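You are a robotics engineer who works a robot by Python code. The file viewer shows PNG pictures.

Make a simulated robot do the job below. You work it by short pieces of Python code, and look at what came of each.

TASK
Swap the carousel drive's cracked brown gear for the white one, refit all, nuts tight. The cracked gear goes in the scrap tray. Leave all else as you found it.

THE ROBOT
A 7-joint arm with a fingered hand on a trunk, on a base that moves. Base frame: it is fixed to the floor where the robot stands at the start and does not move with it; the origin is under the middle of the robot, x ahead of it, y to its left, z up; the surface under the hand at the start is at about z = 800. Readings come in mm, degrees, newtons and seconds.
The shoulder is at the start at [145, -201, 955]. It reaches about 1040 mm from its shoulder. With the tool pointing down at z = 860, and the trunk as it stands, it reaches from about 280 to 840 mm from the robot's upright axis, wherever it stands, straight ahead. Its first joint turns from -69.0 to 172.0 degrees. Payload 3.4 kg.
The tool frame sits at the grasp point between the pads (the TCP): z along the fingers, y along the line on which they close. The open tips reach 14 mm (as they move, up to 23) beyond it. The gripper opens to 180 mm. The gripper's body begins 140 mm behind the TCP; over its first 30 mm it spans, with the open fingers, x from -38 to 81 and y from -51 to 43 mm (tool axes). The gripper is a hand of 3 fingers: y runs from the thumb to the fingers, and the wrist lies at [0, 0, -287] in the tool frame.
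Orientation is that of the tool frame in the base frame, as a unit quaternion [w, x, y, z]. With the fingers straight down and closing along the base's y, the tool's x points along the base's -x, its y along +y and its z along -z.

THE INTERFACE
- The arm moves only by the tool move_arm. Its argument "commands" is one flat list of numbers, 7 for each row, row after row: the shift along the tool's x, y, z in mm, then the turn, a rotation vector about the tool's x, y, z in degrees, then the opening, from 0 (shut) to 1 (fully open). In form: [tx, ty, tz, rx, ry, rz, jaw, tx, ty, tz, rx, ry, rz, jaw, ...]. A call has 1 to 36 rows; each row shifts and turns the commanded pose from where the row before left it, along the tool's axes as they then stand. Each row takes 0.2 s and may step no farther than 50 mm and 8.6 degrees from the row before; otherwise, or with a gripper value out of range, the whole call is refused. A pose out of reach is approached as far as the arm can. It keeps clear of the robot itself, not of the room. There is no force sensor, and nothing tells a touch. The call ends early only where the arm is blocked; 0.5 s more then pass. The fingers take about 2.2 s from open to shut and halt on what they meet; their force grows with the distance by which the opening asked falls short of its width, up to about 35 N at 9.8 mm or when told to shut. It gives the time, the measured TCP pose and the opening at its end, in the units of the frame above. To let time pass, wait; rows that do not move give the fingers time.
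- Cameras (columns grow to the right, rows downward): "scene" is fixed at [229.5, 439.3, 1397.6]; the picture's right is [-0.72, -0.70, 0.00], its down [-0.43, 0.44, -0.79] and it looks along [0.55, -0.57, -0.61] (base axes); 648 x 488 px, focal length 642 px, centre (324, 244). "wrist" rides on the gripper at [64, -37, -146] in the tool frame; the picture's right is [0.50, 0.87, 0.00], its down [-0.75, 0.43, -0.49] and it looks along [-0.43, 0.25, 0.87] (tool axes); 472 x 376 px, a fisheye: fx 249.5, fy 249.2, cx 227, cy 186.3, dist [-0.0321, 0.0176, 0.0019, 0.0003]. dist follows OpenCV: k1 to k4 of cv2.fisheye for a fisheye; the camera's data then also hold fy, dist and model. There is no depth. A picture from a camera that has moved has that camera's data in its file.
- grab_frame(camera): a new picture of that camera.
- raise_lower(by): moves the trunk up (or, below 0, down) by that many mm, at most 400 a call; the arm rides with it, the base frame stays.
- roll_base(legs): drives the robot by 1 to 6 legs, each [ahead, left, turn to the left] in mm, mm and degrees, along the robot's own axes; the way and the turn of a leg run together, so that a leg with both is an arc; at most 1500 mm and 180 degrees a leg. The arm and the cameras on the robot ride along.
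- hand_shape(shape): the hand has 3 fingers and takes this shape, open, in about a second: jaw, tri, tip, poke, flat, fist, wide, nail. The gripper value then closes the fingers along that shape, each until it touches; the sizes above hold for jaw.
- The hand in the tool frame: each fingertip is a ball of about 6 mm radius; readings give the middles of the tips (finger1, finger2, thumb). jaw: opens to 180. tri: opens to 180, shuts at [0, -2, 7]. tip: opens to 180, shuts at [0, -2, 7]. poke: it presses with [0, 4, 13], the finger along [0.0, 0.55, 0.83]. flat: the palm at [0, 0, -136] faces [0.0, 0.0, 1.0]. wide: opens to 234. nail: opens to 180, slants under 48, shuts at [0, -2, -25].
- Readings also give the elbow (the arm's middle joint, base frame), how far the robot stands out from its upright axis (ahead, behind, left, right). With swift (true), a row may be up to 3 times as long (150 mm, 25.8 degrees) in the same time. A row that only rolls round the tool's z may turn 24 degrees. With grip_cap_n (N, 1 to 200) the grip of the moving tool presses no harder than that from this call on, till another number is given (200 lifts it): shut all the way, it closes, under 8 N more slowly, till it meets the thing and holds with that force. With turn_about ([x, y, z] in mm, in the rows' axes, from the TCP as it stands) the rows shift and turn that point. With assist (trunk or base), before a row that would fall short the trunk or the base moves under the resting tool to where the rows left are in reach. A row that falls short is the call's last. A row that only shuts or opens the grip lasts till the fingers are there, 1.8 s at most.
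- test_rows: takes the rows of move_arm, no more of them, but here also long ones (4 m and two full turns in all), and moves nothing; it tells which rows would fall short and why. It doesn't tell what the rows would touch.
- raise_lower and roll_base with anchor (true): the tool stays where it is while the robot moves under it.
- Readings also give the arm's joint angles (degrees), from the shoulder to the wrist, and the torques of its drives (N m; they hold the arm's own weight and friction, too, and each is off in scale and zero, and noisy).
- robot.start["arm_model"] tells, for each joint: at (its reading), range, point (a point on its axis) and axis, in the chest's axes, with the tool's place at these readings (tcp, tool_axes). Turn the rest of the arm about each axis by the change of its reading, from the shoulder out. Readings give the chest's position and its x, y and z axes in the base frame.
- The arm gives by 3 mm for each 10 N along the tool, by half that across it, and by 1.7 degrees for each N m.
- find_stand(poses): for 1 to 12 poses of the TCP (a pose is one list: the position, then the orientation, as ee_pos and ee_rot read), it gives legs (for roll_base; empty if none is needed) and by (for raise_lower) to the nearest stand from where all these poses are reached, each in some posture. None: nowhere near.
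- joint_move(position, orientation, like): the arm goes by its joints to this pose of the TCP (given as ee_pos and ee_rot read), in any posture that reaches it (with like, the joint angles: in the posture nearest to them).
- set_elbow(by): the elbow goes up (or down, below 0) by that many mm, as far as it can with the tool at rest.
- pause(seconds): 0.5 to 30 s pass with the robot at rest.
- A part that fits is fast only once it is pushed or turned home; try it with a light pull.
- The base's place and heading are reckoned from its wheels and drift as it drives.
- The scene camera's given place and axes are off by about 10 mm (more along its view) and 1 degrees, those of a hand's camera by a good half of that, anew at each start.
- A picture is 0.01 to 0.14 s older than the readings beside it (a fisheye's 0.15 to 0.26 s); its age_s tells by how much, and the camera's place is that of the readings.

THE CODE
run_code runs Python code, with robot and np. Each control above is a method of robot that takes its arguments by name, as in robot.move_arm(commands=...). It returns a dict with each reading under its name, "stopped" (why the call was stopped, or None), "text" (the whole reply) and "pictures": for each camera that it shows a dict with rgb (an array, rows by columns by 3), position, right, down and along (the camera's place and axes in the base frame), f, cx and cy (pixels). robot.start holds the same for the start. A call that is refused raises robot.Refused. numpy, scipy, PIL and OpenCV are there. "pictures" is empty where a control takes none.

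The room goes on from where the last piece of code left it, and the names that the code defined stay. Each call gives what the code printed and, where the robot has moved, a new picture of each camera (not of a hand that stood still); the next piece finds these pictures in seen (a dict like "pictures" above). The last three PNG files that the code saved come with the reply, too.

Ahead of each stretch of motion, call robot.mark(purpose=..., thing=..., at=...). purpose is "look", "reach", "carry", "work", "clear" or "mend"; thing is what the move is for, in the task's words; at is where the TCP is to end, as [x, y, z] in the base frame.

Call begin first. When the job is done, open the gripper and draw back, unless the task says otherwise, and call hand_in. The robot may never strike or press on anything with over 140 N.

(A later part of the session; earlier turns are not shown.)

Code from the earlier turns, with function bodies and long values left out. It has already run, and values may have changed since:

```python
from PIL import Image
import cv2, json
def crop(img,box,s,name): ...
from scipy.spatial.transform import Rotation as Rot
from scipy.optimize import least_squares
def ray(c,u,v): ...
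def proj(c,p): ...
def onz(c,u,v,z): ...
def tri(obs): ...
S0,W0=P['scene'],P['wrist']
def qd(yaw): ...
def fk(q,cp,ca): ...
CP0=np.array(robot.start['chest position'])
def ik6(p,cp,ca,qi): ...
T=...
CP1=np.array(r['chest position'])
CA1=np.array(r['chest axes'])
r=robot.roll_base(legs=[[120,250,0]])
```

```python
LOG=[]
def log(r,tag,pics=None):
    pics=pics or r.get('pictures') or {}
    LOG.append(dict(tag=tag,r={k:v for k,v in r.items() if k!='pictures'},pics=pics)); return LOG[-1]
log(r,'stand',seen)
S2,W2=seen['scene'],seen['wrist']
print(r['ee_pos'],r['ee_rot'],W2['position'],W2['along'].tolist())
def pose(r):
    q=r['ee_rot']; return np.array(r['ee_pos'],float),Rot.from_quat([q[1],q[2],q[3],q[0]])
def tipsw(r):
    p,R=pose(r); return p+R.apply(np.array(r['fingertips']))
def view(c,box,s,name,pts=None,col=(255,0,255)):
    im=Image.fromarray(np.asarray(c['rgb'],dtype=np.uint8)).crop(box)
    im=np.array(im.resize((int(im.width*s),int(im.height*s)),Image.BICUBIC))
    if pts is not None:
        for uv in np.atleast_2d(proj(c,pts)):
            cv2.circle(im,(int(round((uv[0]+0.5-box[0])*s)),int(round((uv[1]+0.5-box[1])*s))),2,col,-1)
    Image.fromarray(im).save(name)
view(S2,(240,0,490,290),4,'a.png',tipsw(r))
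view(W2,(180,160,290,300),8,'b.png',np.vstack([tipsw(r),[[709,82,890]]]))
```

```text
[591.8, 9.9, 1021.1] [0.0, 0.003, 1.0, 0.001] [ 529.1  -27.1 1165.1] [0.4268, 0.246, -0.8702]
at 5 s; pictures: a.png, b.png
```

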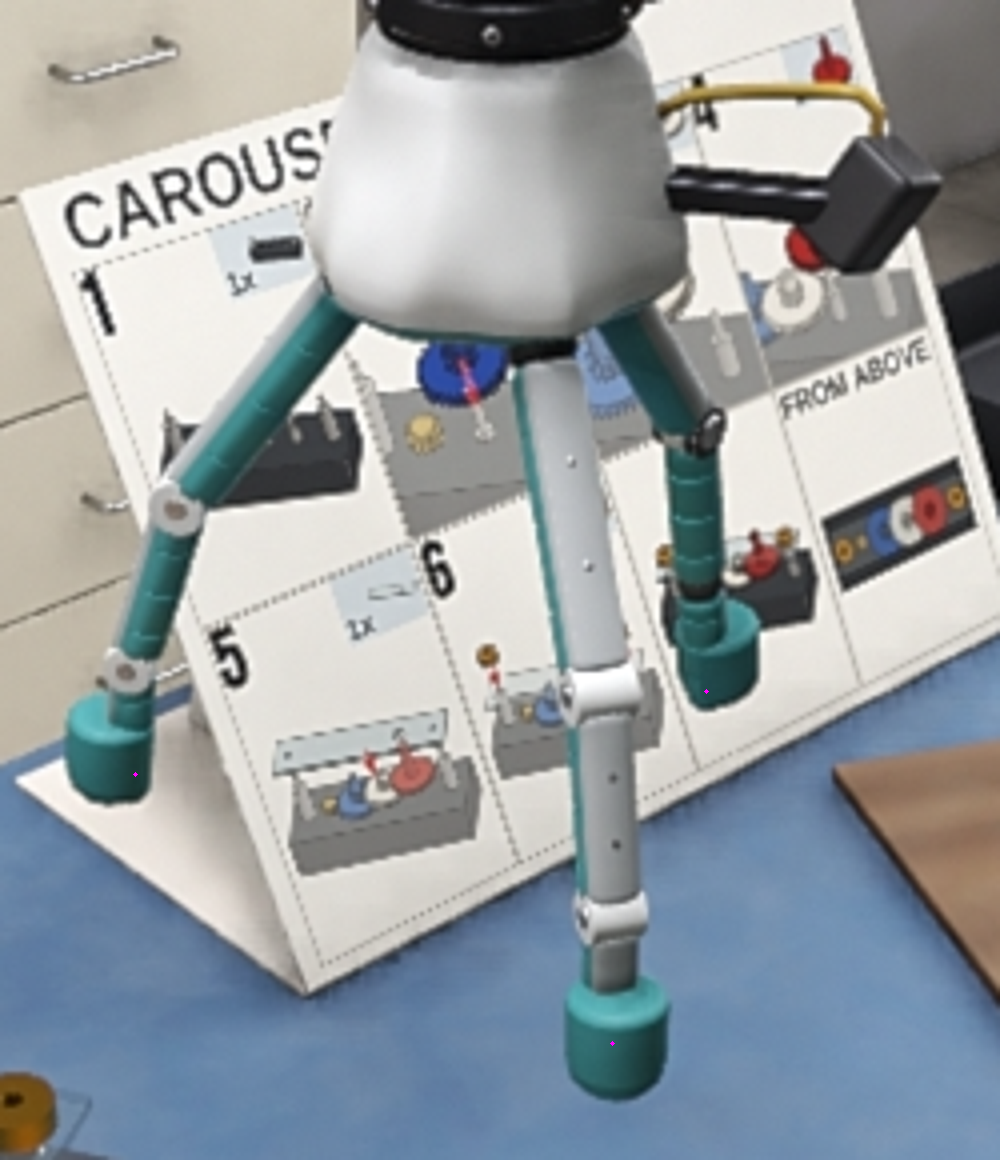

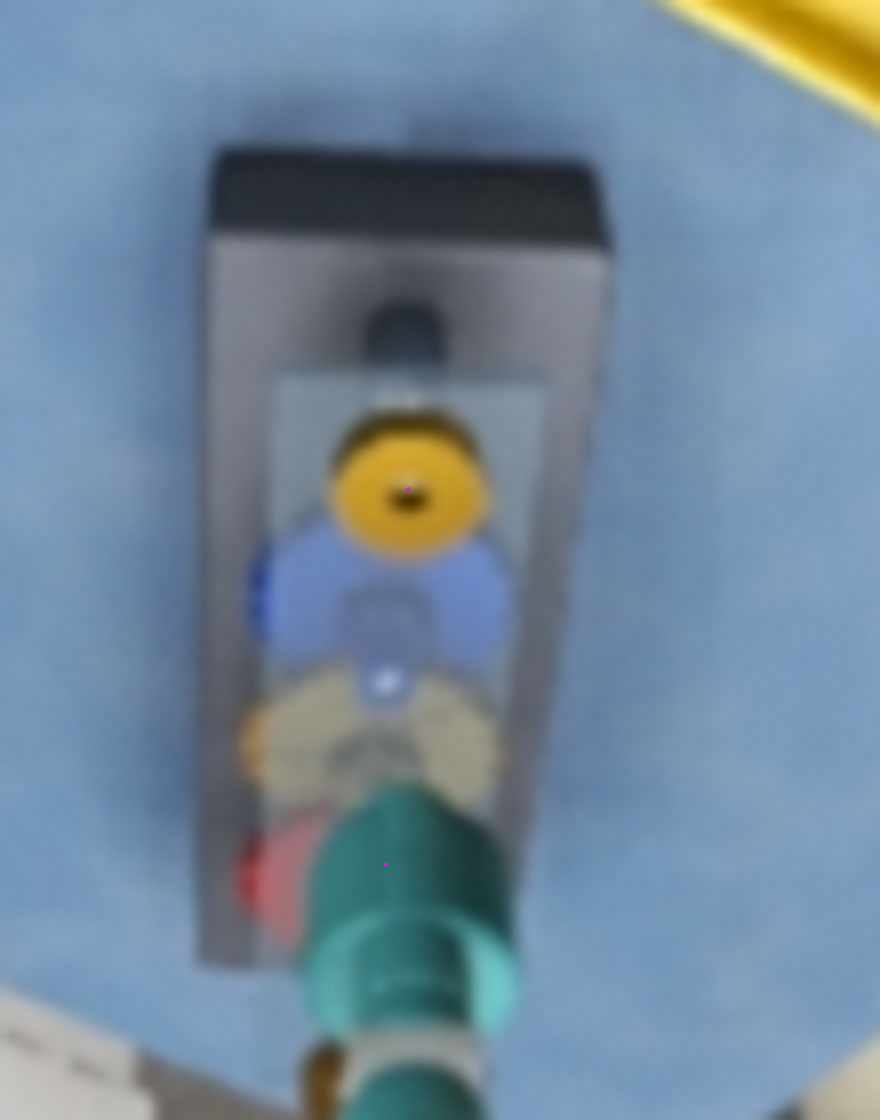

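```python
RD=Rot.from_quat([0,1,0,0])
def Ryaw(y): return Rot.from_euler('z',y,degrees=True)*RD
def yawof(R): 
    m=(R*RD.inv()).as_matrix(); return np.degrees(np.arctan2(m[1,0],m[0,0]))
p_,R_=pose(r)
CMD=dict(p=p_.copy(),R=R_,yaw=yawof(R_),o=180.0)
def rows_from(samples,cmd=None):
    c=dict(cmd or CMD); rows=[]
    for s in samples:
        p,y,o=s[:3]; R=Ryaw(y) if len(s)<4 else s[3]
        d=c['R'].inv().apply(np.array(p,float)-c['p']); rv=(c['R'].inv()*R).as_rotvec(degrees=True)
        d[np.abs(d)<1e-6]=0; rv[np.abs(rv)<1e-6]=0
        rows.append([*d,*rv,float(np.clip(o/180,0,1))]); c=dict(p=np.array(p,float),R=R,yaw=y,o=o)
    return rows,c
def line(p,yaw=None,o=None,v=35,w=8,n=None,start=None,ease=True):
    s=start or (CMD['p'],CMD['yaw'],CMD['o']); p=np.array(p,float)
    yaw=s[1] if yaw is None else yaw; o=s[2] if o is None else o
    k=1.5 if ease else 1
    n=n or int(max(1,np.ceil(k*np.linalg.norm(p-s[0])/v),np.ceil(abs(yaw-s[1])/w)))
    out=[]
    for i in range(1,n+1):
        t=i/n; e=t*t*(3-2*t) if ease else t
        out.append((s[0]+(p-s[0])*e,s[1]+(yaw-s[1])*t,s[2]+(o-s[2])*t))
    return out
def run(samples,tag='',show=True,**kw):
    global r
    for i in range(0,len(samples),36):
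        rows,c=rows_from(samples[i:i+36])
        r=robot.move_arm(commands=[float(x) for row in rows for x in row],**kw)
        CMD.update(c); L=log(r,tag); L['cmd']=dict(CMD)
        if r['stopped']: print('STOPPED',r['stopped'],r['text']); break
    if show: rep(tag)
    return r
def rep(tag=''):
    p,R=pose(r); tz=R.apply([0,0,1])
    print(f"{tag} t={r['t']} pos={p} err={p-CMD['p']} yaw={yawof(R):.1f}/{CMD['yaw']:.1f} tilt={np.degrees(tz[:2]).round(2).tolist()} open={r['opening']} j={r['joint angles']}\n   tq={r['joint torques']} tips={r['fingertips']}")
def ikfull(p,yaw,qi=None):
    cp=np.array(r['chest position']);ca=np.array(r['chest axes']); qi=np.array(r['joint angles']) if qi is None else qi
    Rt=Ryaw(yaw)
    def f(q):
        pp,R,_=fk(q,cp,ca); return np.r_[pp-p,300*(Rot.from_matrix(R)*Rt.inv()).as_rotvec(),0.02*(q-qi)[:6]]
    return least_squares(f,qi).x
print(ikfull(np.array([709,82,955.]),0),ikfull(np.array([872,164,885.]),0))
```

```text
[ 131.7   40.3 -112.6   88.1  -67.1   89.1  132.7] [ 117.    13.8 -115.2   44.   -64.2   86.9  115.8]
at 5 s; pictures: none, as the robot has not moved
```

```python
robot.mark(purpose="reach",thing="near nut",at=[709,82,945])
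run(line([709,82,945],-30,50,v=35),'aboveA')
```

```text
aboveA t=7.9 pos=[709.3  82.1 943.9] err=[ 0.3  0.1 -1.1] yaw=-30.1/-30.0 tilt=[0.17, 0.19] open=52.3 j=[133.6, 39.9, -115.9, 89.9, -65.9, 86.4, 163.5]
   tq=[23.18, -4.31, 9.44, -3.22, 0.99, 0.14, 0.04] tips=[[27.0, 16.6, 7.5], [-26.9, 16.0, 7.2], [0.1, -31.7, 7.4]]
at 8 s; pictures: scene, wrist
```

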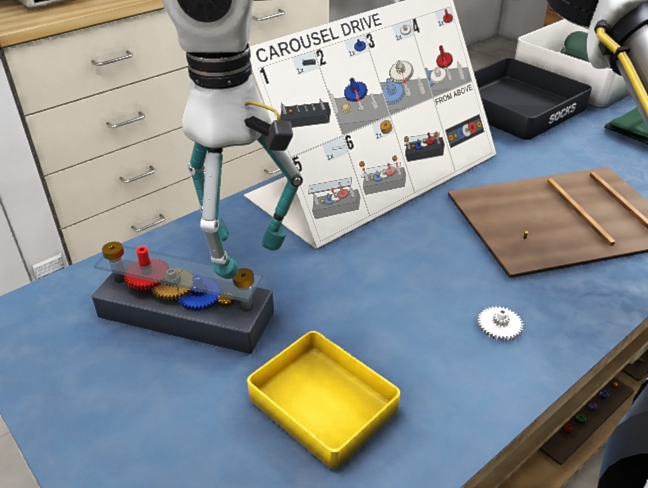

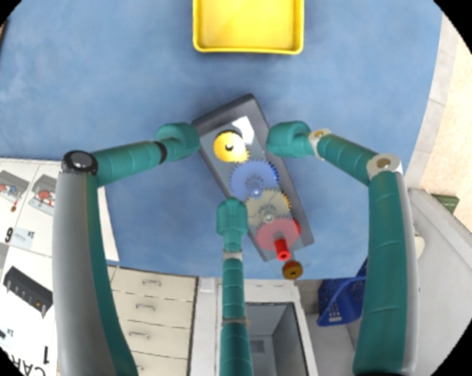

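```python
S3,W3=seen['scene'],seen['wrist']; r3=r
view(W3,(150,80,330,290),6,'a.png',np.vstack([tipsw(r),[[709,82,890],[872,164,890],[834,143,898]]]))
view(S3,(80,180,310,360),5,'b.png',tipsw(r))
print(W3['position'],W3['age_s'])
```

```text
[ 634.6   82.6 1090.3] 0.181
at 8 s; pictures: a.png, b.png
```

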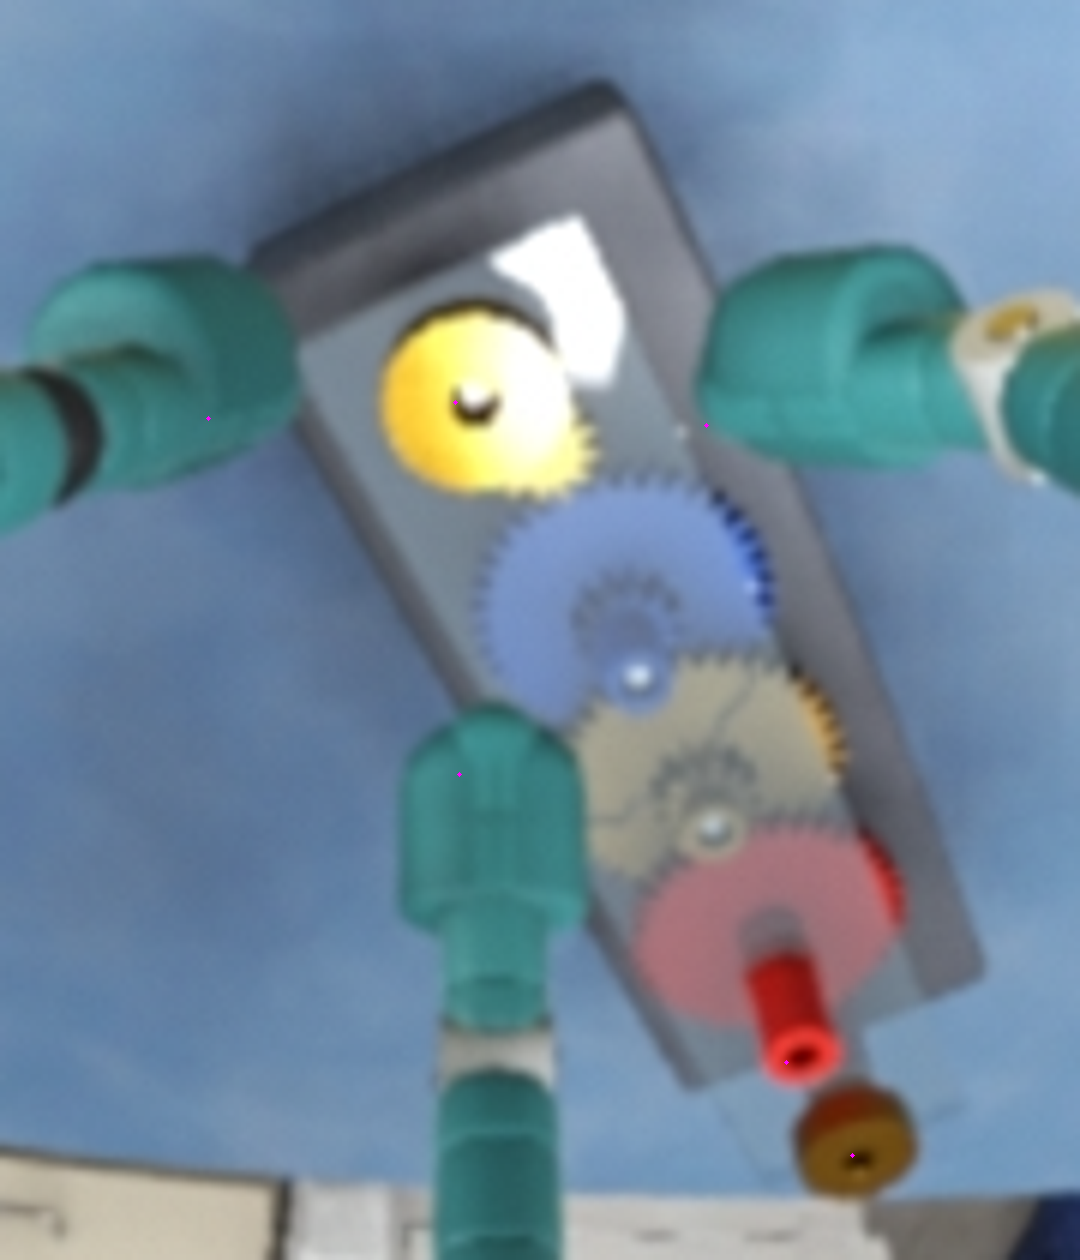

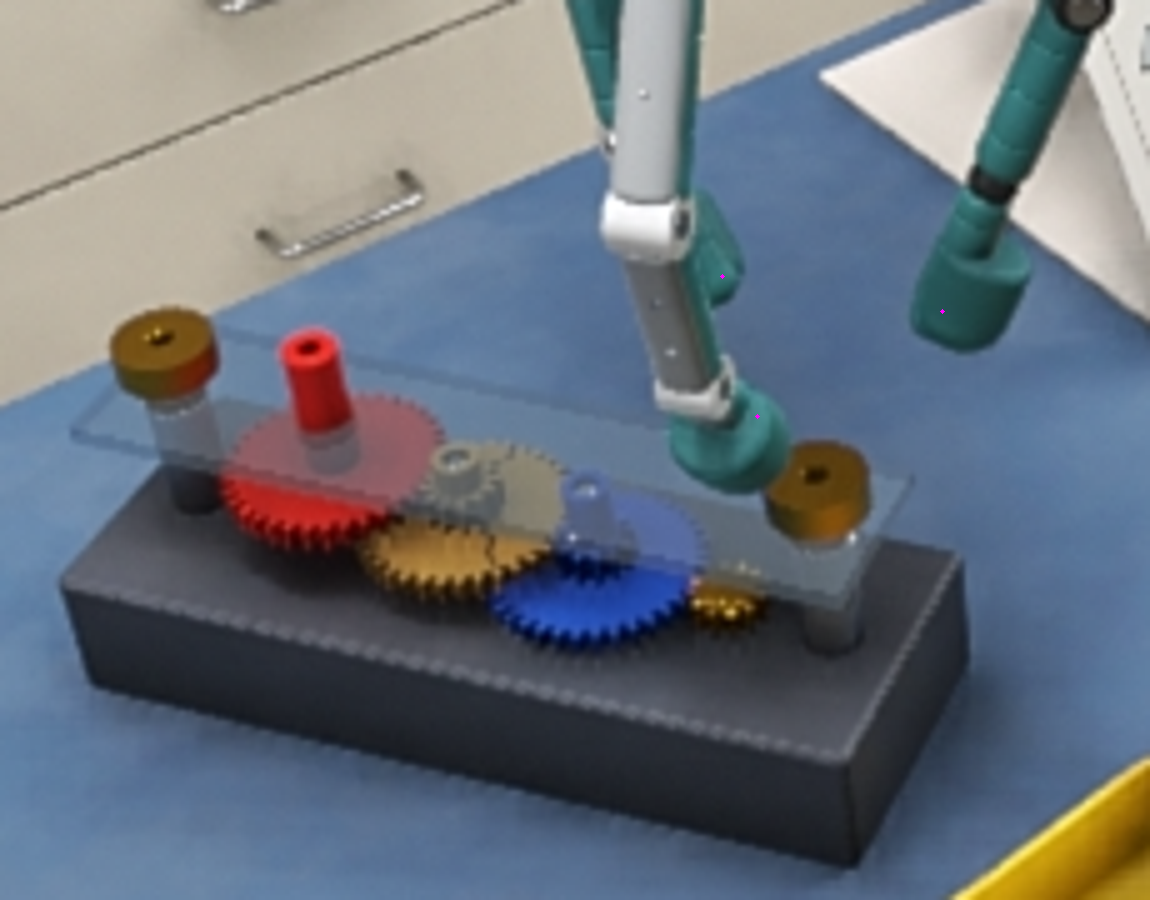

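```python
def grab(cam):
    g=robot.grab_frame(camera=cam); return g
g=grab('wrist'); print(g['text']); W3=g['pictures']['wrist']; S3=grab('scene')['pictures']['scene']
def gridview(c,box,s,name,step=10,pts=None,gain=1.0):
    im=Image.fromarray(np.clip(np.asarray(c['rgb'],float)*gain,0,255).astype(np.uint8)).crop(box)
    im=np.array(im.resize((int(im.width*s),int(im.height*s)),Image.BICUBIC))
    for u in range((box[0]//step+1)*step,box[2],step):
        x=int(round((u+0.5-box[0])*s)); cv2.line(im,(x,0),(x,8),(255,255,0),1); cv2.putText(im,str(u),(x-12,20),0,0.4,(255,255,0),1)
    for v in range((box[1]//step+1)*step,box[3],step):
        y=int(round((v+0.5-box[1])*s)); cv2.line(im,(0,y),(8,y),(255,255,0),1); cv2.putText(im,str(v),(10,y+4),0,0.4,(255,255,0),1)
    if pts is not None:
        for uv in np.atleast_2d(proj(c,pts)):
            cv2.circle(im,(int(round((uv[0]+0.5-box[0])*s)),int(round((uv[1]+0.5-box[1])*s))),2,(255,0,255),-1)
    Image.fromarray(im).save(name)
gridview(W3,(150,80,330,290),6,'a.png')
gridview(W3,(0,0,472,376),2.8,'b.png',step=50)
gridview(W2,(0,0,472,376),2.8,'c.png',step=50)
```

```text
taken
at 8 s; pictures: a.png, b.png, c.png
```

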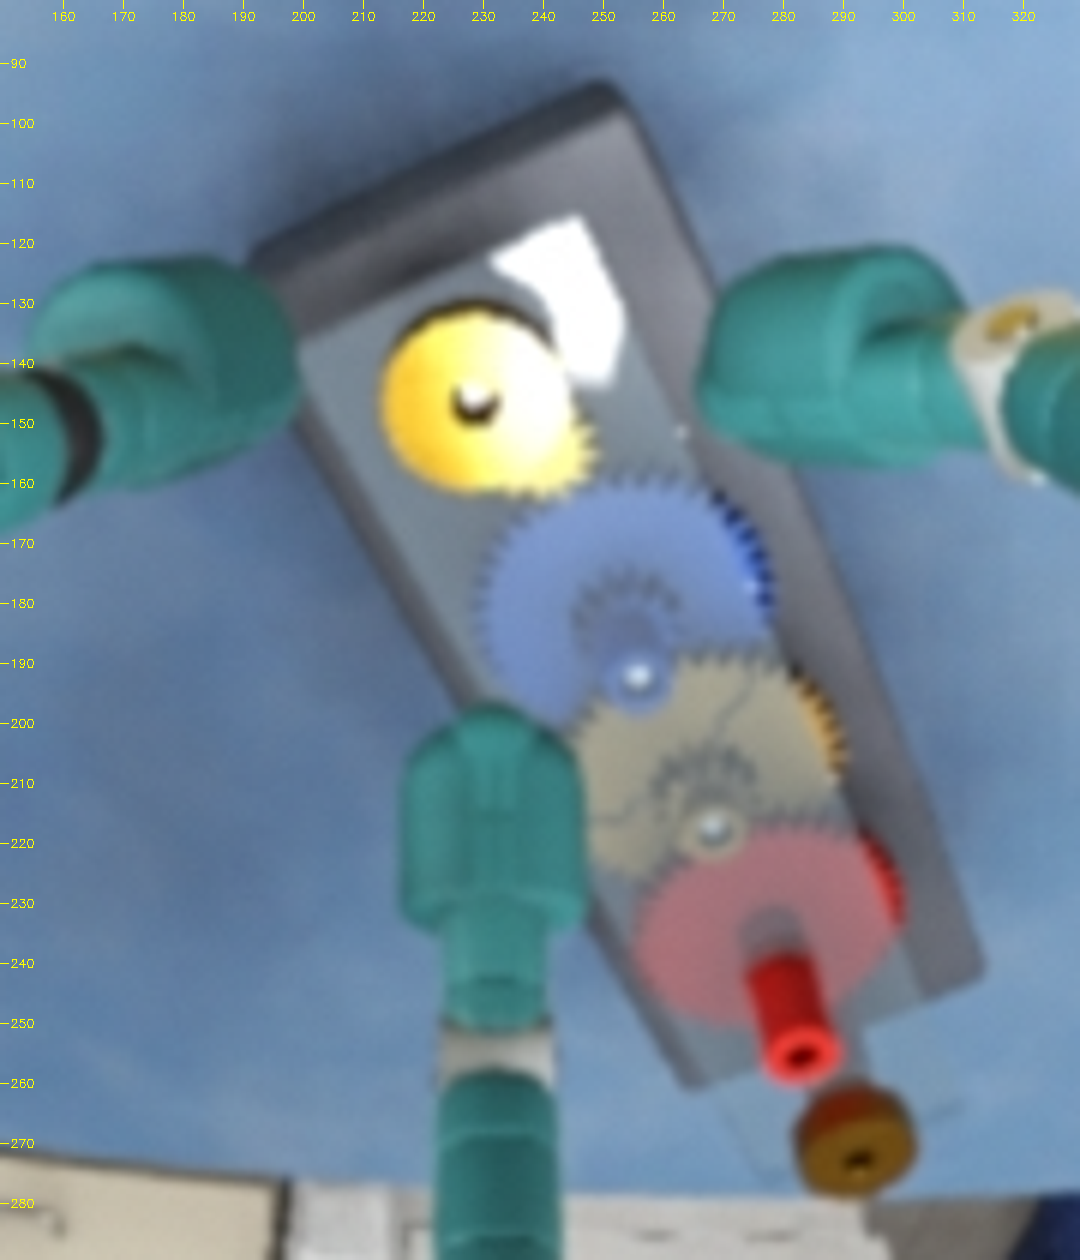

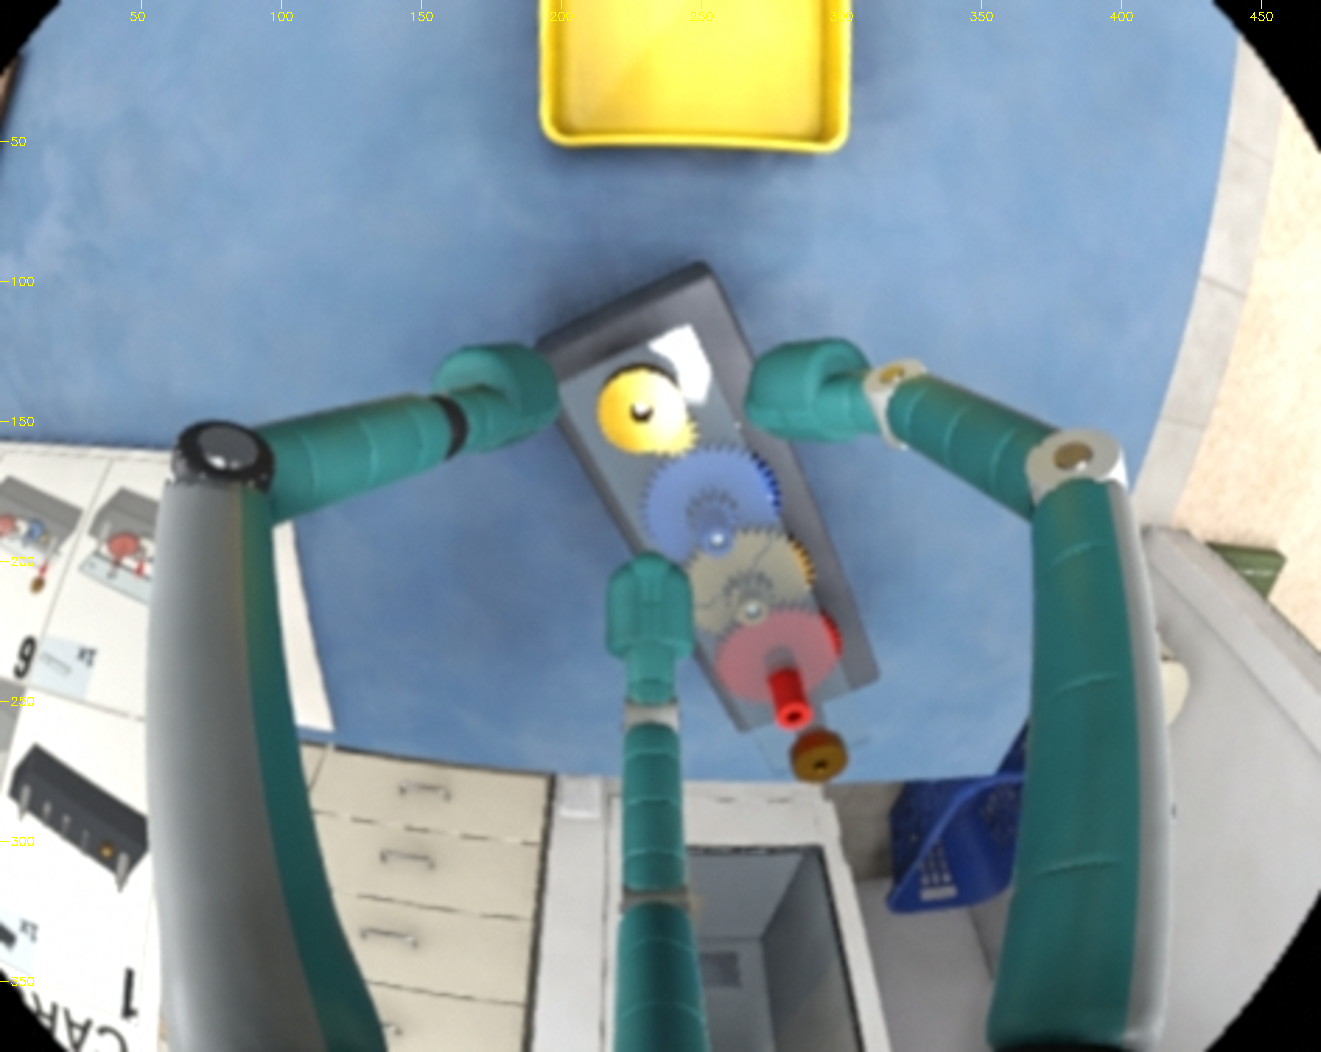

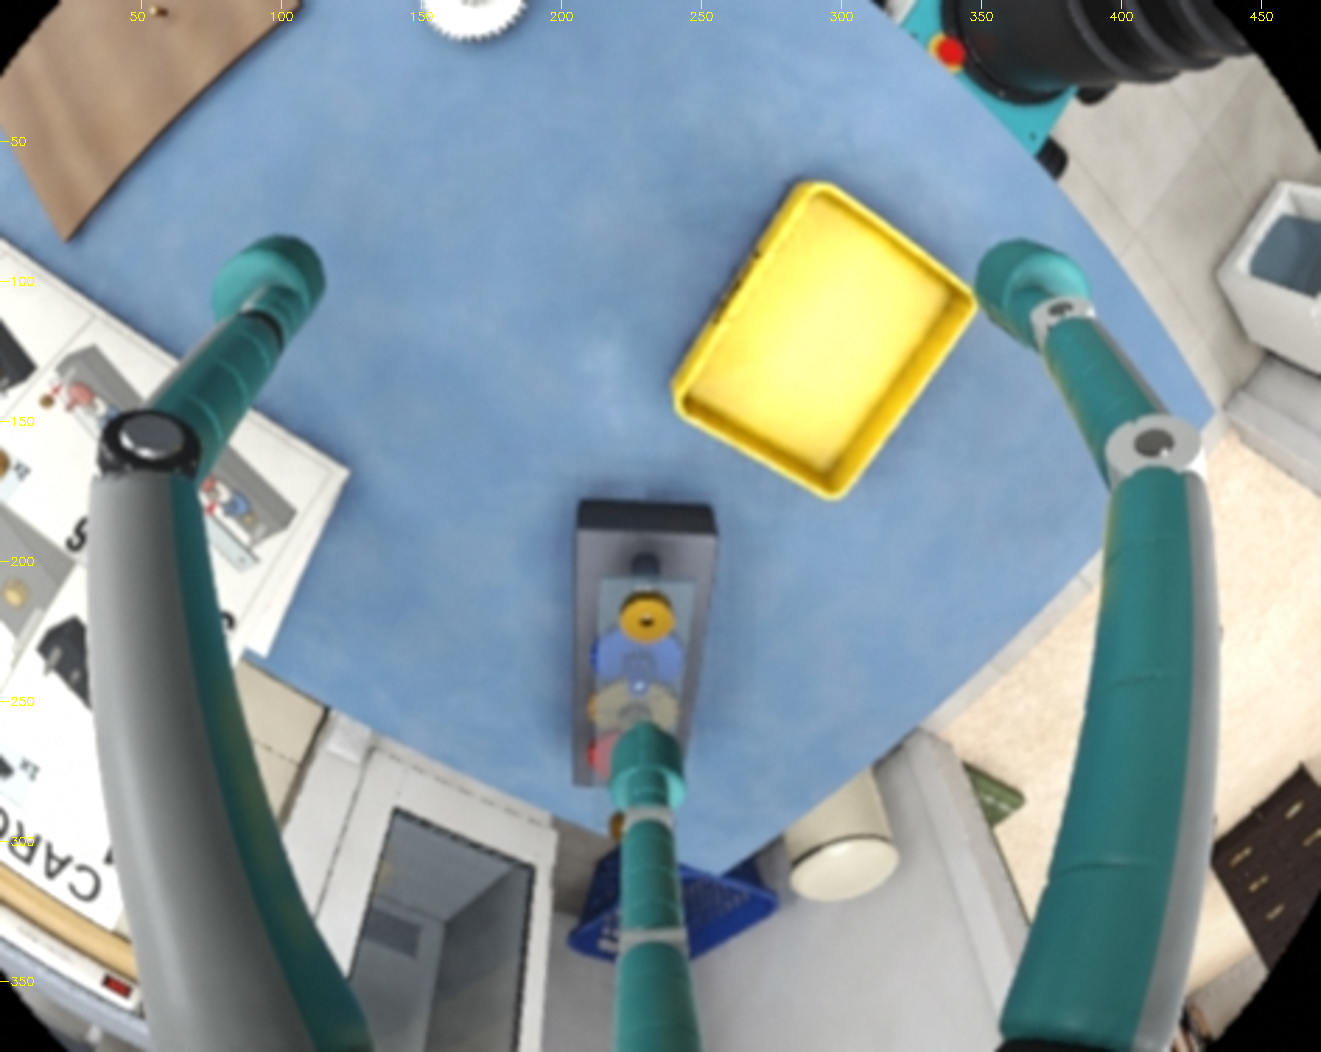

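```python
def px(box0,s,x,y): return (box0[0]+x/s-0.5,box0[1]+y/s-0.5)
OBS=[]  # (camera key, point name, u, v, sigma)
CAMS={'S':S0,'W0':W0,'W2':W2,'W3':W3}
def add(k,b,s,d,sig=0.5):
    for n,(x,y) in d.items(): OBS.append((k,n,*px(b,s,x,y),sig))
add('W3',(150,80),6,dict(nutA=(476,402),blue=(638,676),brown=(713,828),red=(801,1054),nutB=(858,1157)),0.4)
add('W3',(150,80),6,dict(bnp=(628,108),bfp=(988,974),bfm=(690,1093),cnp=(580,215),cfp=(963,1106),cfm=(770,1180)),1.0)
add('S',(80,220),5,dict(nutA=(815,273),nutB=(160,137),red=(310,147),brown=(455,260),blue=(587,287)),0.4)
add('S',(80,220),5,dict(bnp=(850,562),bnm=(962,353),bfp=(62,381),cnp=(845,398),cnm=(915,272),cfp=(70,232)),0.8)
add('W2',(180,160),8,dict(nutA=(409,494),blue=(385,681)),0.4)
add('W2',(180,160),8,dict(bnm=(210,235),bnp=(612,252),bfm=(198,965),cnm=(274,372),cnp=(550,377)),0.8)
add('W0',(230,180),6,dict(nutA=(427,750),bnp=(508,597),bnm=(297,608),bfm=(203,888),cnp=(493,690),red=(333,940),nutB=(310,968)),1.0)
add('W0',(0,0),2.6,dict(white=(709,378),bc1=(540,351),bc2=(283,501),sheet=(556,686),peg=(386,330),r1a=(153,293),r1b=(351,124),r2a=(97,200)),0.7)
add('S',(440,150),5,dict(white=(314,808),bc1=(350,622),bc2=(42,208),peg=(431,412),r1a=(550,148),r1b=(862,458),r2a=(762,113)),0.6)
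add('S',(235,0),4.5,dict(sheet=(366,1115),sheetb=(40,879)),0.6)
add('W2',(0,0),2.8,dict(sheet=(351,471),bc2=(66,240),peg=(153,11),sheetb=(264,657)),0.8)
add('W3',(0,0),2.8,dict(sheetb=(335,731)),0.8)
gridview(S3,(250,205,300,260),18,'a.png',pts=tipsw(r3),gain=1.4)
gridview(S2,(245,160,295,210),18,'b.png',pts=tipsw(LOG[0]['r']),gain=1.4)
gridview(S3,(222,255,272,305),18,'c.png',gain=1.4)
```

```text
at 8 s; pictures: a.png, b.png, c.png
```

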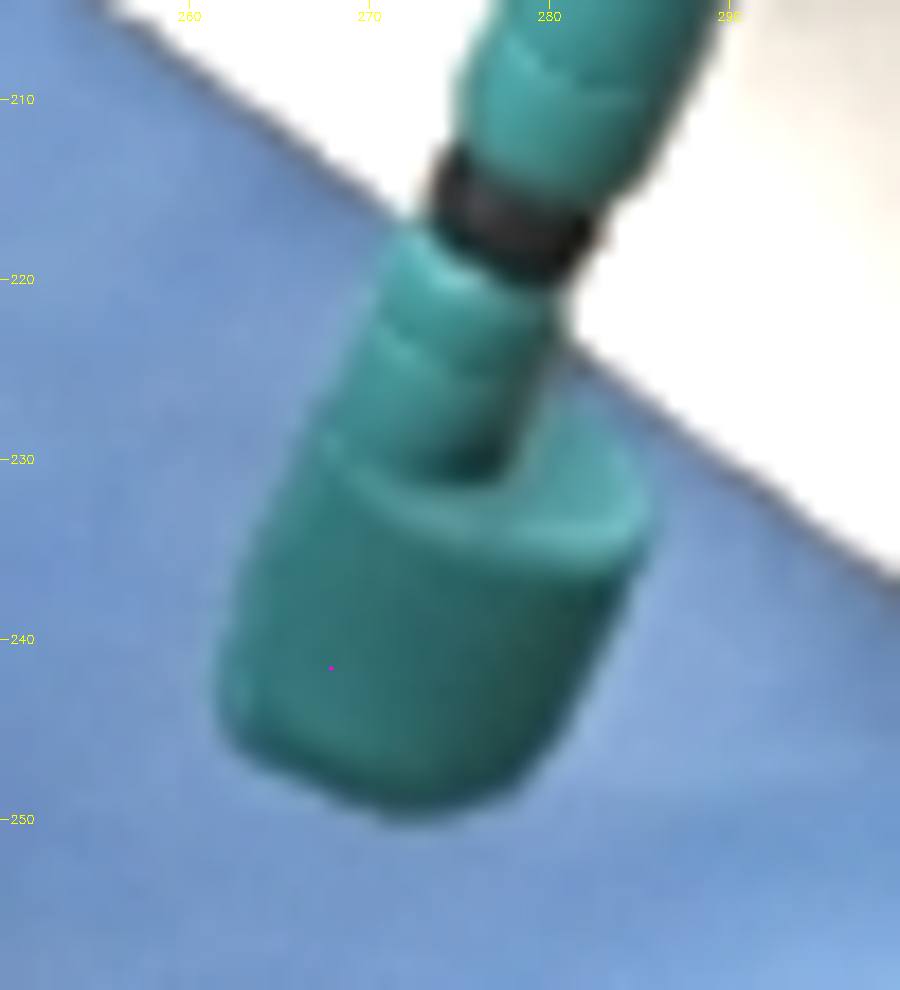

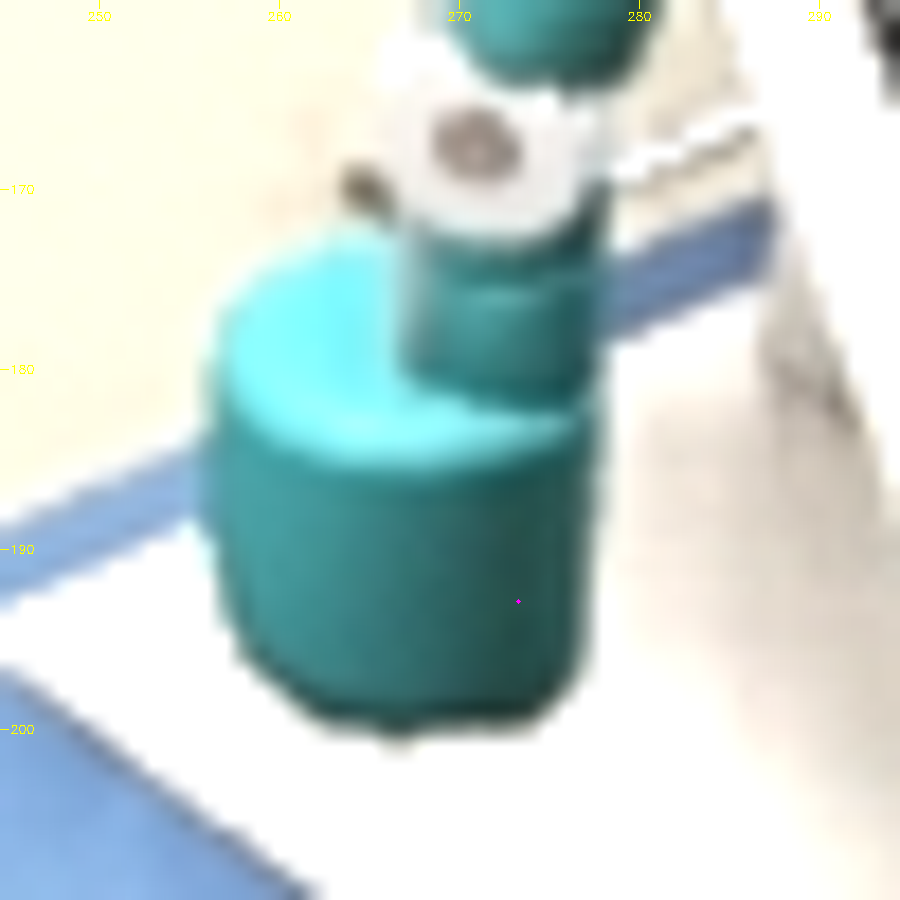

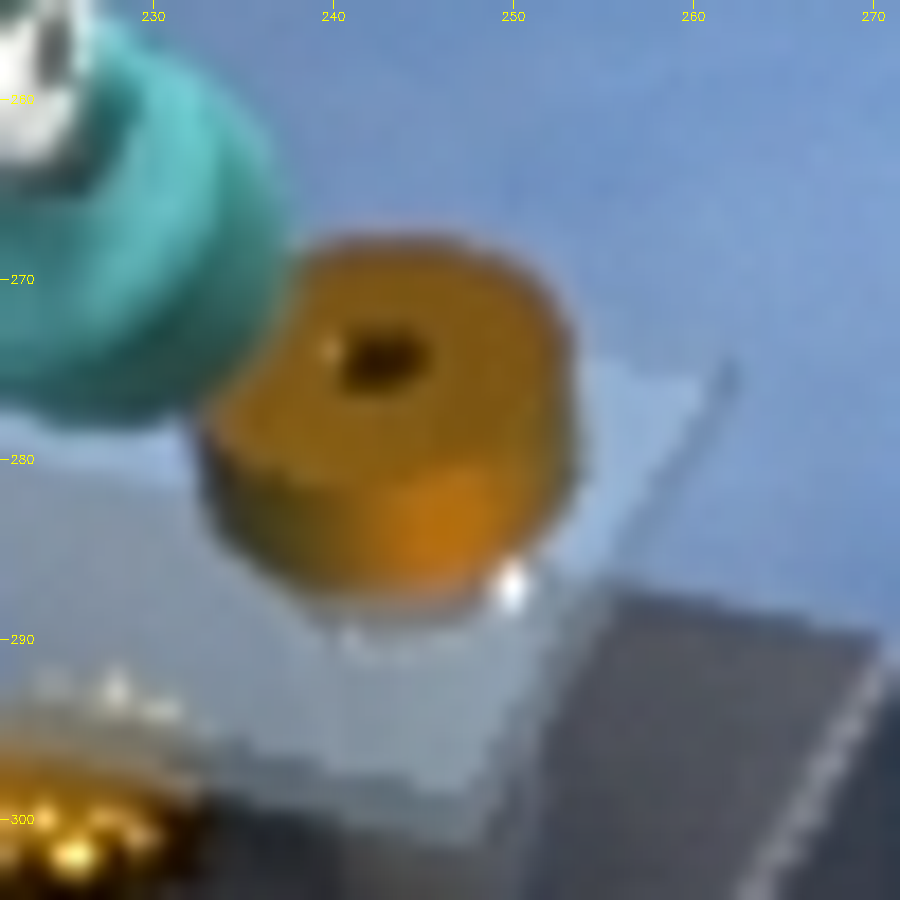

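```python
def camR(c): return np.array([c['right'],c['down'],c['along']],float).T
def corr(c,x,world=None):
    Rm=camR(c); u,_,vt=np.linalg.svd(Rm); Rm=u@vt
    pos=np.array(c['position'],float)+Rm@x[:3]; R2=Rm@Rot.from_rotvec(np.radians(x[3:6])).as_matrix()
    if world is not None:
        Rz=Rot.from_euler('z',world[2],degrees=True).as_matrix(); pos=Rz@pos+[world[0],world[1],0]; R2=Rz@R2
    d=dict(c); d.update(position=pos,right=R2[:,0],down=R2[:,1],along=R2[:,2]); return d
# nominal wrist camera in the tool frame
def camtool(c,rr):
    p,R=pose(rr); d=dict(c); Ri=R.inv()
    d.update(position=Ri.apply(c['position']-p),right=Ri.apply(c['right']),down=Ri.apply(c['down']),along=Ri.apply(c['along'])); return d
for c,rr in [(W0,robot.start),(W2,LOG[0]['r']),(W3,r3)]:
    d=camtool(c,rr); print(d['position'],[np.round(d[k],3).tolist() for k in ('right','down','along')])
WT=dict(W0); a=np.radians(-30); er=np.array([np.cos(a),np.sin(a),0]); th=np.radians(29.55)
WT.update(position=np.array([63.9,-36.9,-145.7]),right=np.array([0.5,0.8660254,0]),along=-er*np.sin(th)+np.array([0,0,np.cos(th)]),down=-er*np.cos(th)-np.array([0,0,np.sin(th)]))
MIR=[(px((0,0),2.8,219,452),px((0,0),2.8,1073,456)),(px((0,0),2.8,152,438),px((0,0),2.8,1153,443))]
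PLANE=[px((150,80),6,491,730),px((150,80),6,494,880),px((150,80),6,497,1150),px((180,160),8,410,950)]
TOOLOBS=[]  # (tool point, u, v, sigma)
def bundle(verbose=True):
    global XW,XS,XD,PTS
    names=sorted({o[1] for o in OBS}); names=[n for n in names if sum(o[1]==n for o in OBS)>1]
    obs=[o for o in OBS if o[1] in names]; wk=[k for k in CAMS if k!='S']
    init=[tri([(CAMS[o[0]],o[2],o[3]) for o in obs if o[1]==n])[0] for n in names]
    nW=len(wk)
    def unpack(x): return x[:6],x[6:12],x[12:15],x[15:15+6*nW].reshape(-1,6),x[15+6*nW:].reshape(-1,3)
    def f(x):
        xw,xs,xd,xe,pts=unpack(x); cs={'S':corr(CAMS['S'],xs)}
        for i,k in enumerate(wk): cs[k]=corr(CAMS[k],xw+xe[i],xd if k=='W0' else None)
        res=[(proj(cs[o[0]],pts[names.index(o[1])])-o[2:4])/o[4] for o in obs]
        ct=corr(WT,xw); n=WT['right']; ex=[]
        for a,b in MIR:
            o1,d1=ray(ct,*a);o2,d2=ray(ct,*b); o2=o2-2*n*(o2@n); d2=d2-2*n*(d2@n)
            p1=o1+d1*85; p2=o2+d2*((p1-o2)@d2); ex+=list((p1-p2)[[0,1,2]]/1.0)
        for a,dist in zip(PLANE,[190,170,140,225]):
            o1,d1=ray(ct,*a); ex.append((o1+d1*dist)@n/0.4)
        for p,u,v,s in TOOLOBS: ex+=list((proj(ct,p)-[u,v])/s)
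        return np.r_[np.concatenate(res),ex,xw/[4,4,5,.6,.6,.6],xs/[8,8,12,1,1,1],xd/[5,5,.5],(xe/[.4,.4,.4,.12,.12,.12]).ravel()]
    s=least_squares(f,np.r_[np.zeros(15+6*nW),np.ravel(init)],loss='soft_l1')
    XW,XS,XD,xe,pts=unpack(s.x); PTS=dict(zip(names,pts))
    C=np.sqrt(np.diag(np.linalg.inv(s.jac.T@s.jac)))
    if verbose:
        print('XW',XW.round(2).tolist(),C[:6].round(2).tolist());print('XS',XS.round(2).tolist(),'XD',XD)
        for i,n in enumerate(names): print(n,pts[i],C[15+6*nW+3*i:18+6*nW+3*i])
        rs=s.fun[:2*len(obs)].reshape(-1,2)
        print('big',[(o[0],o[1],(q*o[4]).round(1).tolist()) for o,q in zip(obs,rs) if np.abs(q).max()>2])
bundle()
```

```text
[  63.4  -36.9 -144.8] [[0.501, 0.866, -0.002], [-0.754, 0.435, -0.493], [-0.426, 0.248, 0.87]]
[  62.5  -37.1 -144.1] [[0.502, 0.865, -0.0], [-0.753, 0.437, -0.492], [-0.425, 0.247, 0.871]]
[  64.7  -36.4 -146.6] [[0.501, 0.866, -0.001], [-0.755, 0.436, -0.49], [-0.424, 0.247, 0.872]]
XW [-2.44, 6.04, 1.27, -0.22, -0.19, 0.09] [0.77, 3.65, 4.64, 0.27, 0.27, 0.24]
XS [0.83, 1.51, 17.16, 0.29, -0.33, 0.85] XD [-1.   0.9  0.2]
bc1 [ 529.  -233.1  807.4] [3.3 3.  6.9]
bc2 [ 710.2 -344.3  811.1] [3.1 4.4 7.8]
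bfm [910.1 134.3 843.5] [6.6 2.6 8.4]
bfp [872.8 202.7 844.8] [4.  2.1 6.7]
blue [771.4 109.4 876.1] [2.7 1.  6.2]
bnm [715.9  39.  842.2] [2.9 1.5 6.5]
bnp [680.9 107.6 842.3] [2.7 1.3 6.2]
brown [804.2 125.3 875.8] [2.9 1.1 6.2]
cfp [877.9 187.8 881.7] [4.  1.9 6.5]
cnm [712.9  54.  880.5] [2.7 1.2 6.2]
cnp [690.5  96.4 881. ] [2.6 1.1 6. ]
nutA [714.6  81.9 896. ] [2.5 0.8 5.9]
nutB [874.8 160.2 897.2] [3.4 1.5 6.2]
peg [ 555.7 -318.8  820.1] [3.1 3.8 7.3]
r1a [ 604.  -480.5  816.8] [3.7 6.4 8.8]
r1b [ 456.6 -391.1  813.6] [3.9 4.7 7.8]
r2a [ 562.4 -548.   816.8] [4.  8.4 9.8]
red [835.3 140.9 904.1] [3.1 1.2 6.1]
sheet [767.7 -93.5 807.9] [2.9 1.9 6.9]
sheetb [ 957.1 -115.3  806.4] [6.  3.4 8.4]
white [ 489.4 -144.5  824. ] [3.4 2.5 6.4]
big []
at 8 s; pictures: none, as the robot has not moved
```

```python
tp=np.array(r3['fingertips'])
TOOLOBS=[(tp[1],*px((150,80),6,491,759),1.0),(tp[2],*px((150,80),6,245,398),1.5),(tp[0],*px((150,80),6,750,404),1.5)]
bundle()
def WC(c): return corr(c,XW)
def SC(c): return corr(c,XS)
gridview(SC(S3),(200,205,300,300),10,'a.png',pts=tipsw(r3),gain=1.3)
gridview(SC(S2),(245,130,445,290),5,'b.png',pts=tipsw(LOG[0]['r']),gain=1.1)
gridview(WC(W2),(60,60,412,310),3.5,'c.png',pts=tipsw(LOG[0]['r']),step=50)
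```

```text
XW [-2.77, 1.07, 2.45, -0.15, -0.09, 0.06] [0.79, 0.95, 2.63, 0.27, 0.27, 0.23]
XS [4.75, 4.83, 15.45, 0.17, -0.4, 0.8] XD [-1.6  1.   0.2]
bc1 [ 525.3 -234.6  802. ] [2.3 2.9 4.5]
bc2 [ 707.6 -346.2  805.1] [2.8 4.2 5.3]
bfm [907.5 134.8 838.2] [6.6 2.6 6.5]
bfp [869.8 203.4 839.9] [3.8 2.1 4.3]
blue [768.2 109.5 871.2] [2.2 1.  3.5]
bnm [712.6  38.7 837.1] [2.4 1.4 4. ]
bnp [677.2 107.5 837.4] [1.8 1.3 3.7]
brown [801.1 125.5 870.9] [2.5 1.2 3.6]
cfp [875.  188.4 876.9] [3.8 1.9 4. ]
cnm [709.7  53.7 875.4] [2.2 1.2 3.6]
cnp [687.   96.3 876.3] [1.8 1.1 3.4]
nutA [711.2  81.7 891.2] [1.7 0.8 3.2]
nutB [871.9 160.6 892.5] [3.2 1.5 3.5]
peg [ 552.3 -320.9  814.4] [2.3 3.7 4.9]
r1a [ 601.3 -483.5  810.6] [3.3 6.2 6.6]
r1b [ 452.9 -393.6  808. ] [3.  4.5 5.7]
r2a [ 559.7 -551.8  810.4] [3.6 8.1 7.8]
red [832.4 141.2 899.4] [2.8 1.3 3.4]
sheet [764.8 -94.1 802.4] [2.6 1.9 4.3]
sheetb [ 954.6 -115.6  800.9] [6.  3.4 6.2]
white [ 485.4 -145.7  819. ] [2.3 2.5 4.1]
big []
at 8 s; pictures: a.png, b.png, c.png
```

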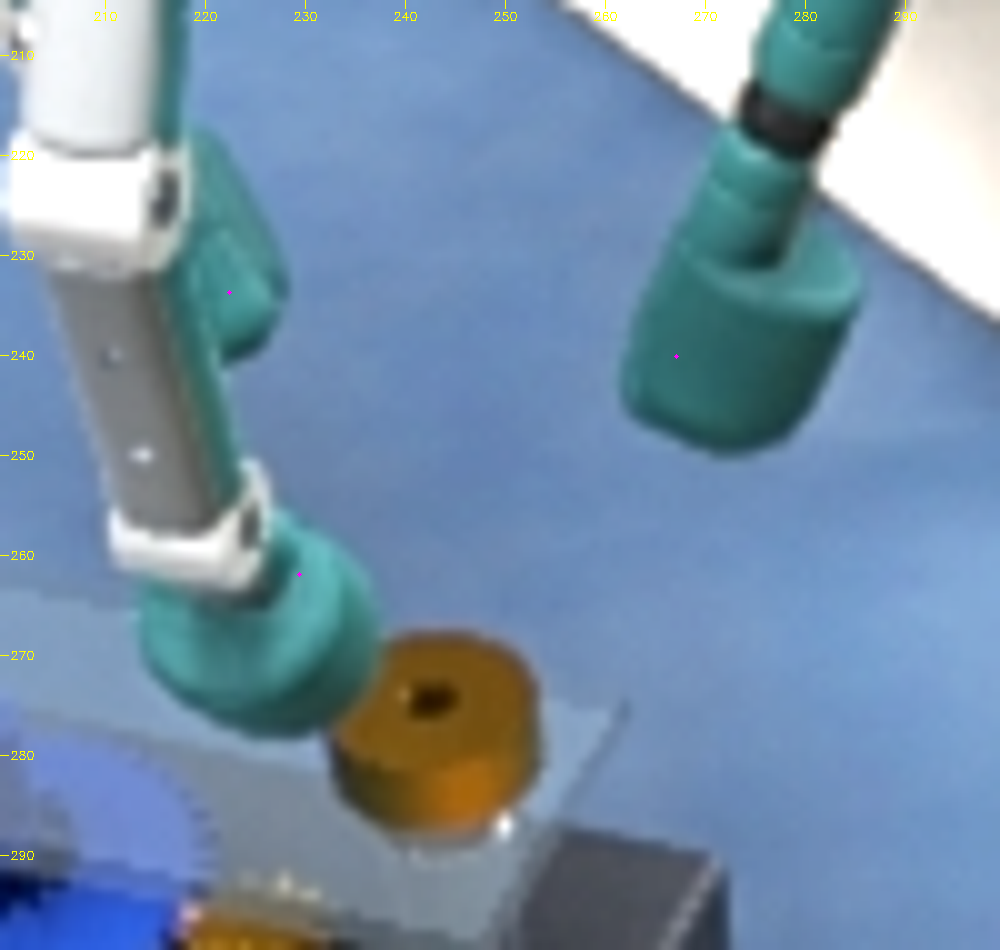

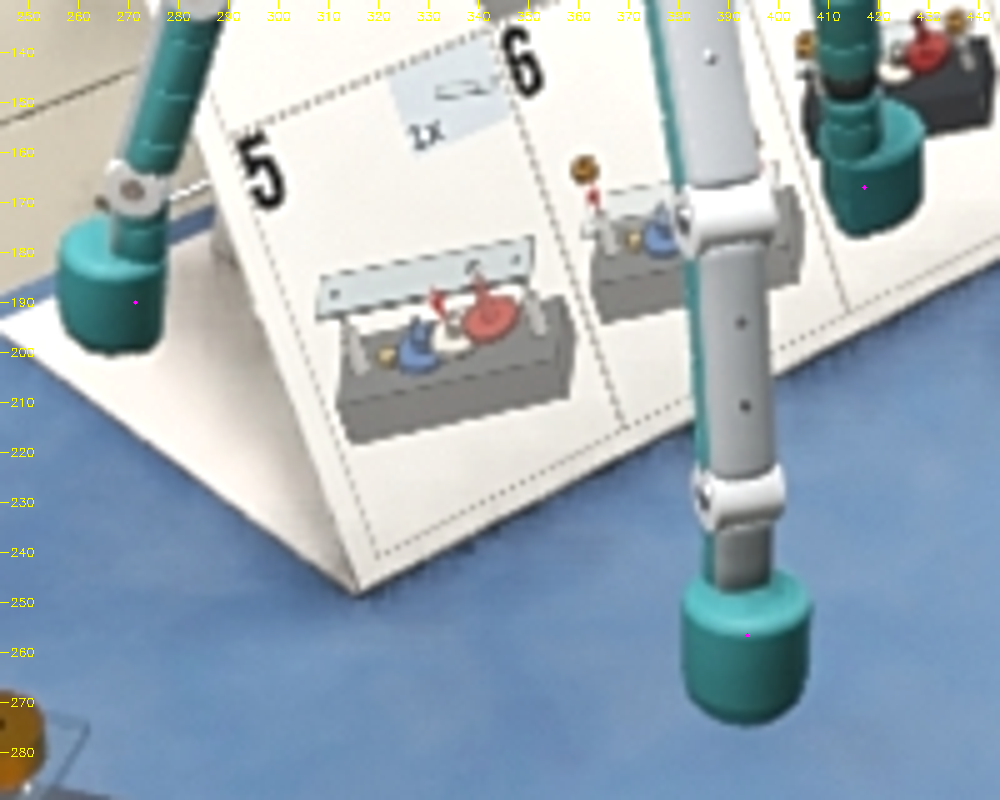

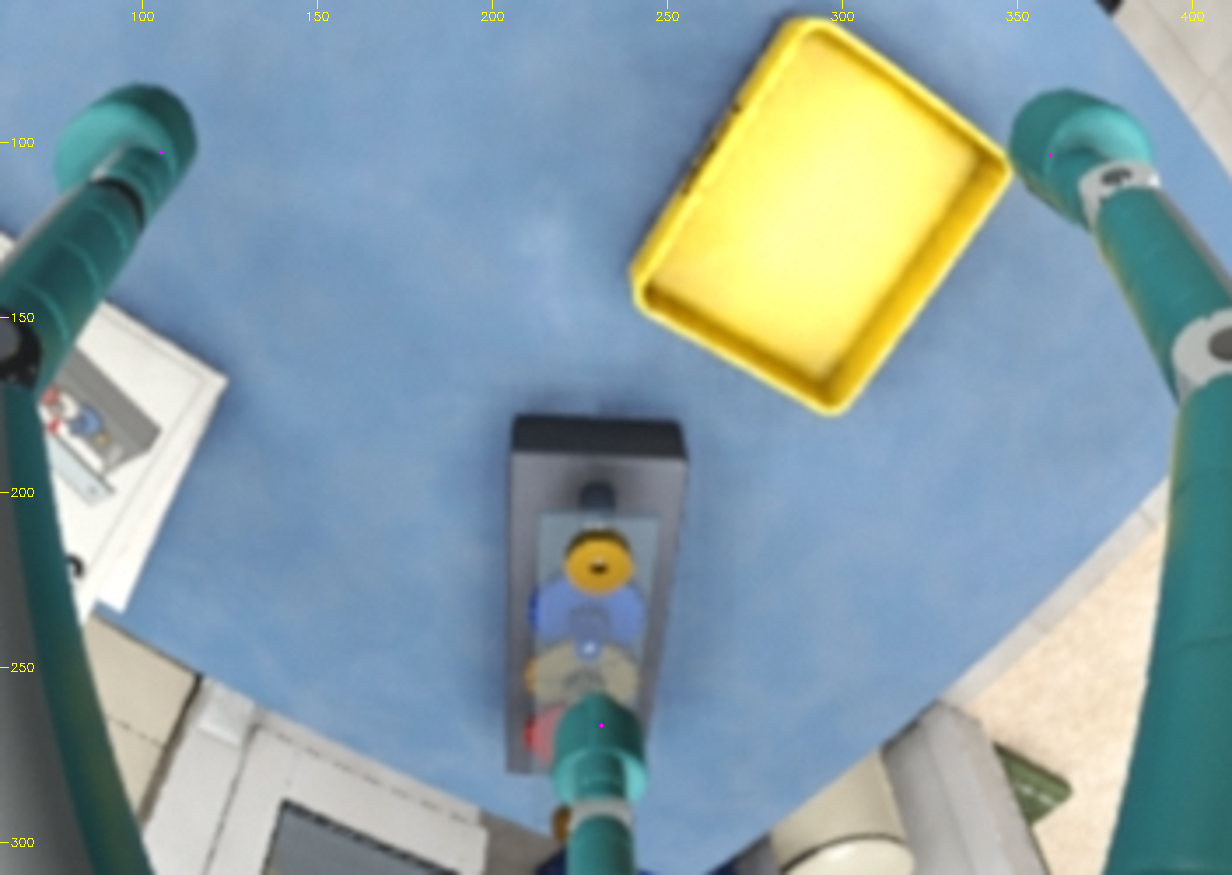

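```python
robot.mark(purpose="reach",thing="near nut",at=[711,81.7,899])
run(line([711,81.7,899],-30,38,v=14),'atA')
def snap(tag=None):
    w=robot.grab_frame(camera='wrist')['pictures']['wrist']; s=robot.grab_frame(camera='scene')['pictures']['scene']
    LOG[-1]['W']=w; LOG[-1]['S']=s; return w,s
W4,S4=snap(); r4=r
print(camtool(W4,r)['position'])
gridview(WC(W4),(160,110,310,260),7,'a.png',pts=np.vstack([tipsw(r),PTS['nutA']]))
gridview(SC(S4),(195,225,295,325),10,'b.png',pts=np.vstack([tipsw(r),PTS['nutA']]),gain=1.3)
```

```text
atA t=9.3 pos=[710.7  83.1 899.7] err=[-0.3  1.4  0.7] yaw=-30.0/-30.0 tilt=[0.03, 0.11] open=38.9 j=[129.9, 40.3, -116.9, 91.7, -68.8, 82.4, 164.7]
   tq=[22.59, -2.98, 9.37, -2.88, 0.83, -0.05, 0.05] tips=[[22.4, 13.1, 7.2], [-21.8, 12.9, 7.2], [0.0, -24.8, 7.4]]
[  64.6  -37.8 -143.4]
at 9 s; pictures: scene, wrist, a.png, b.png
```

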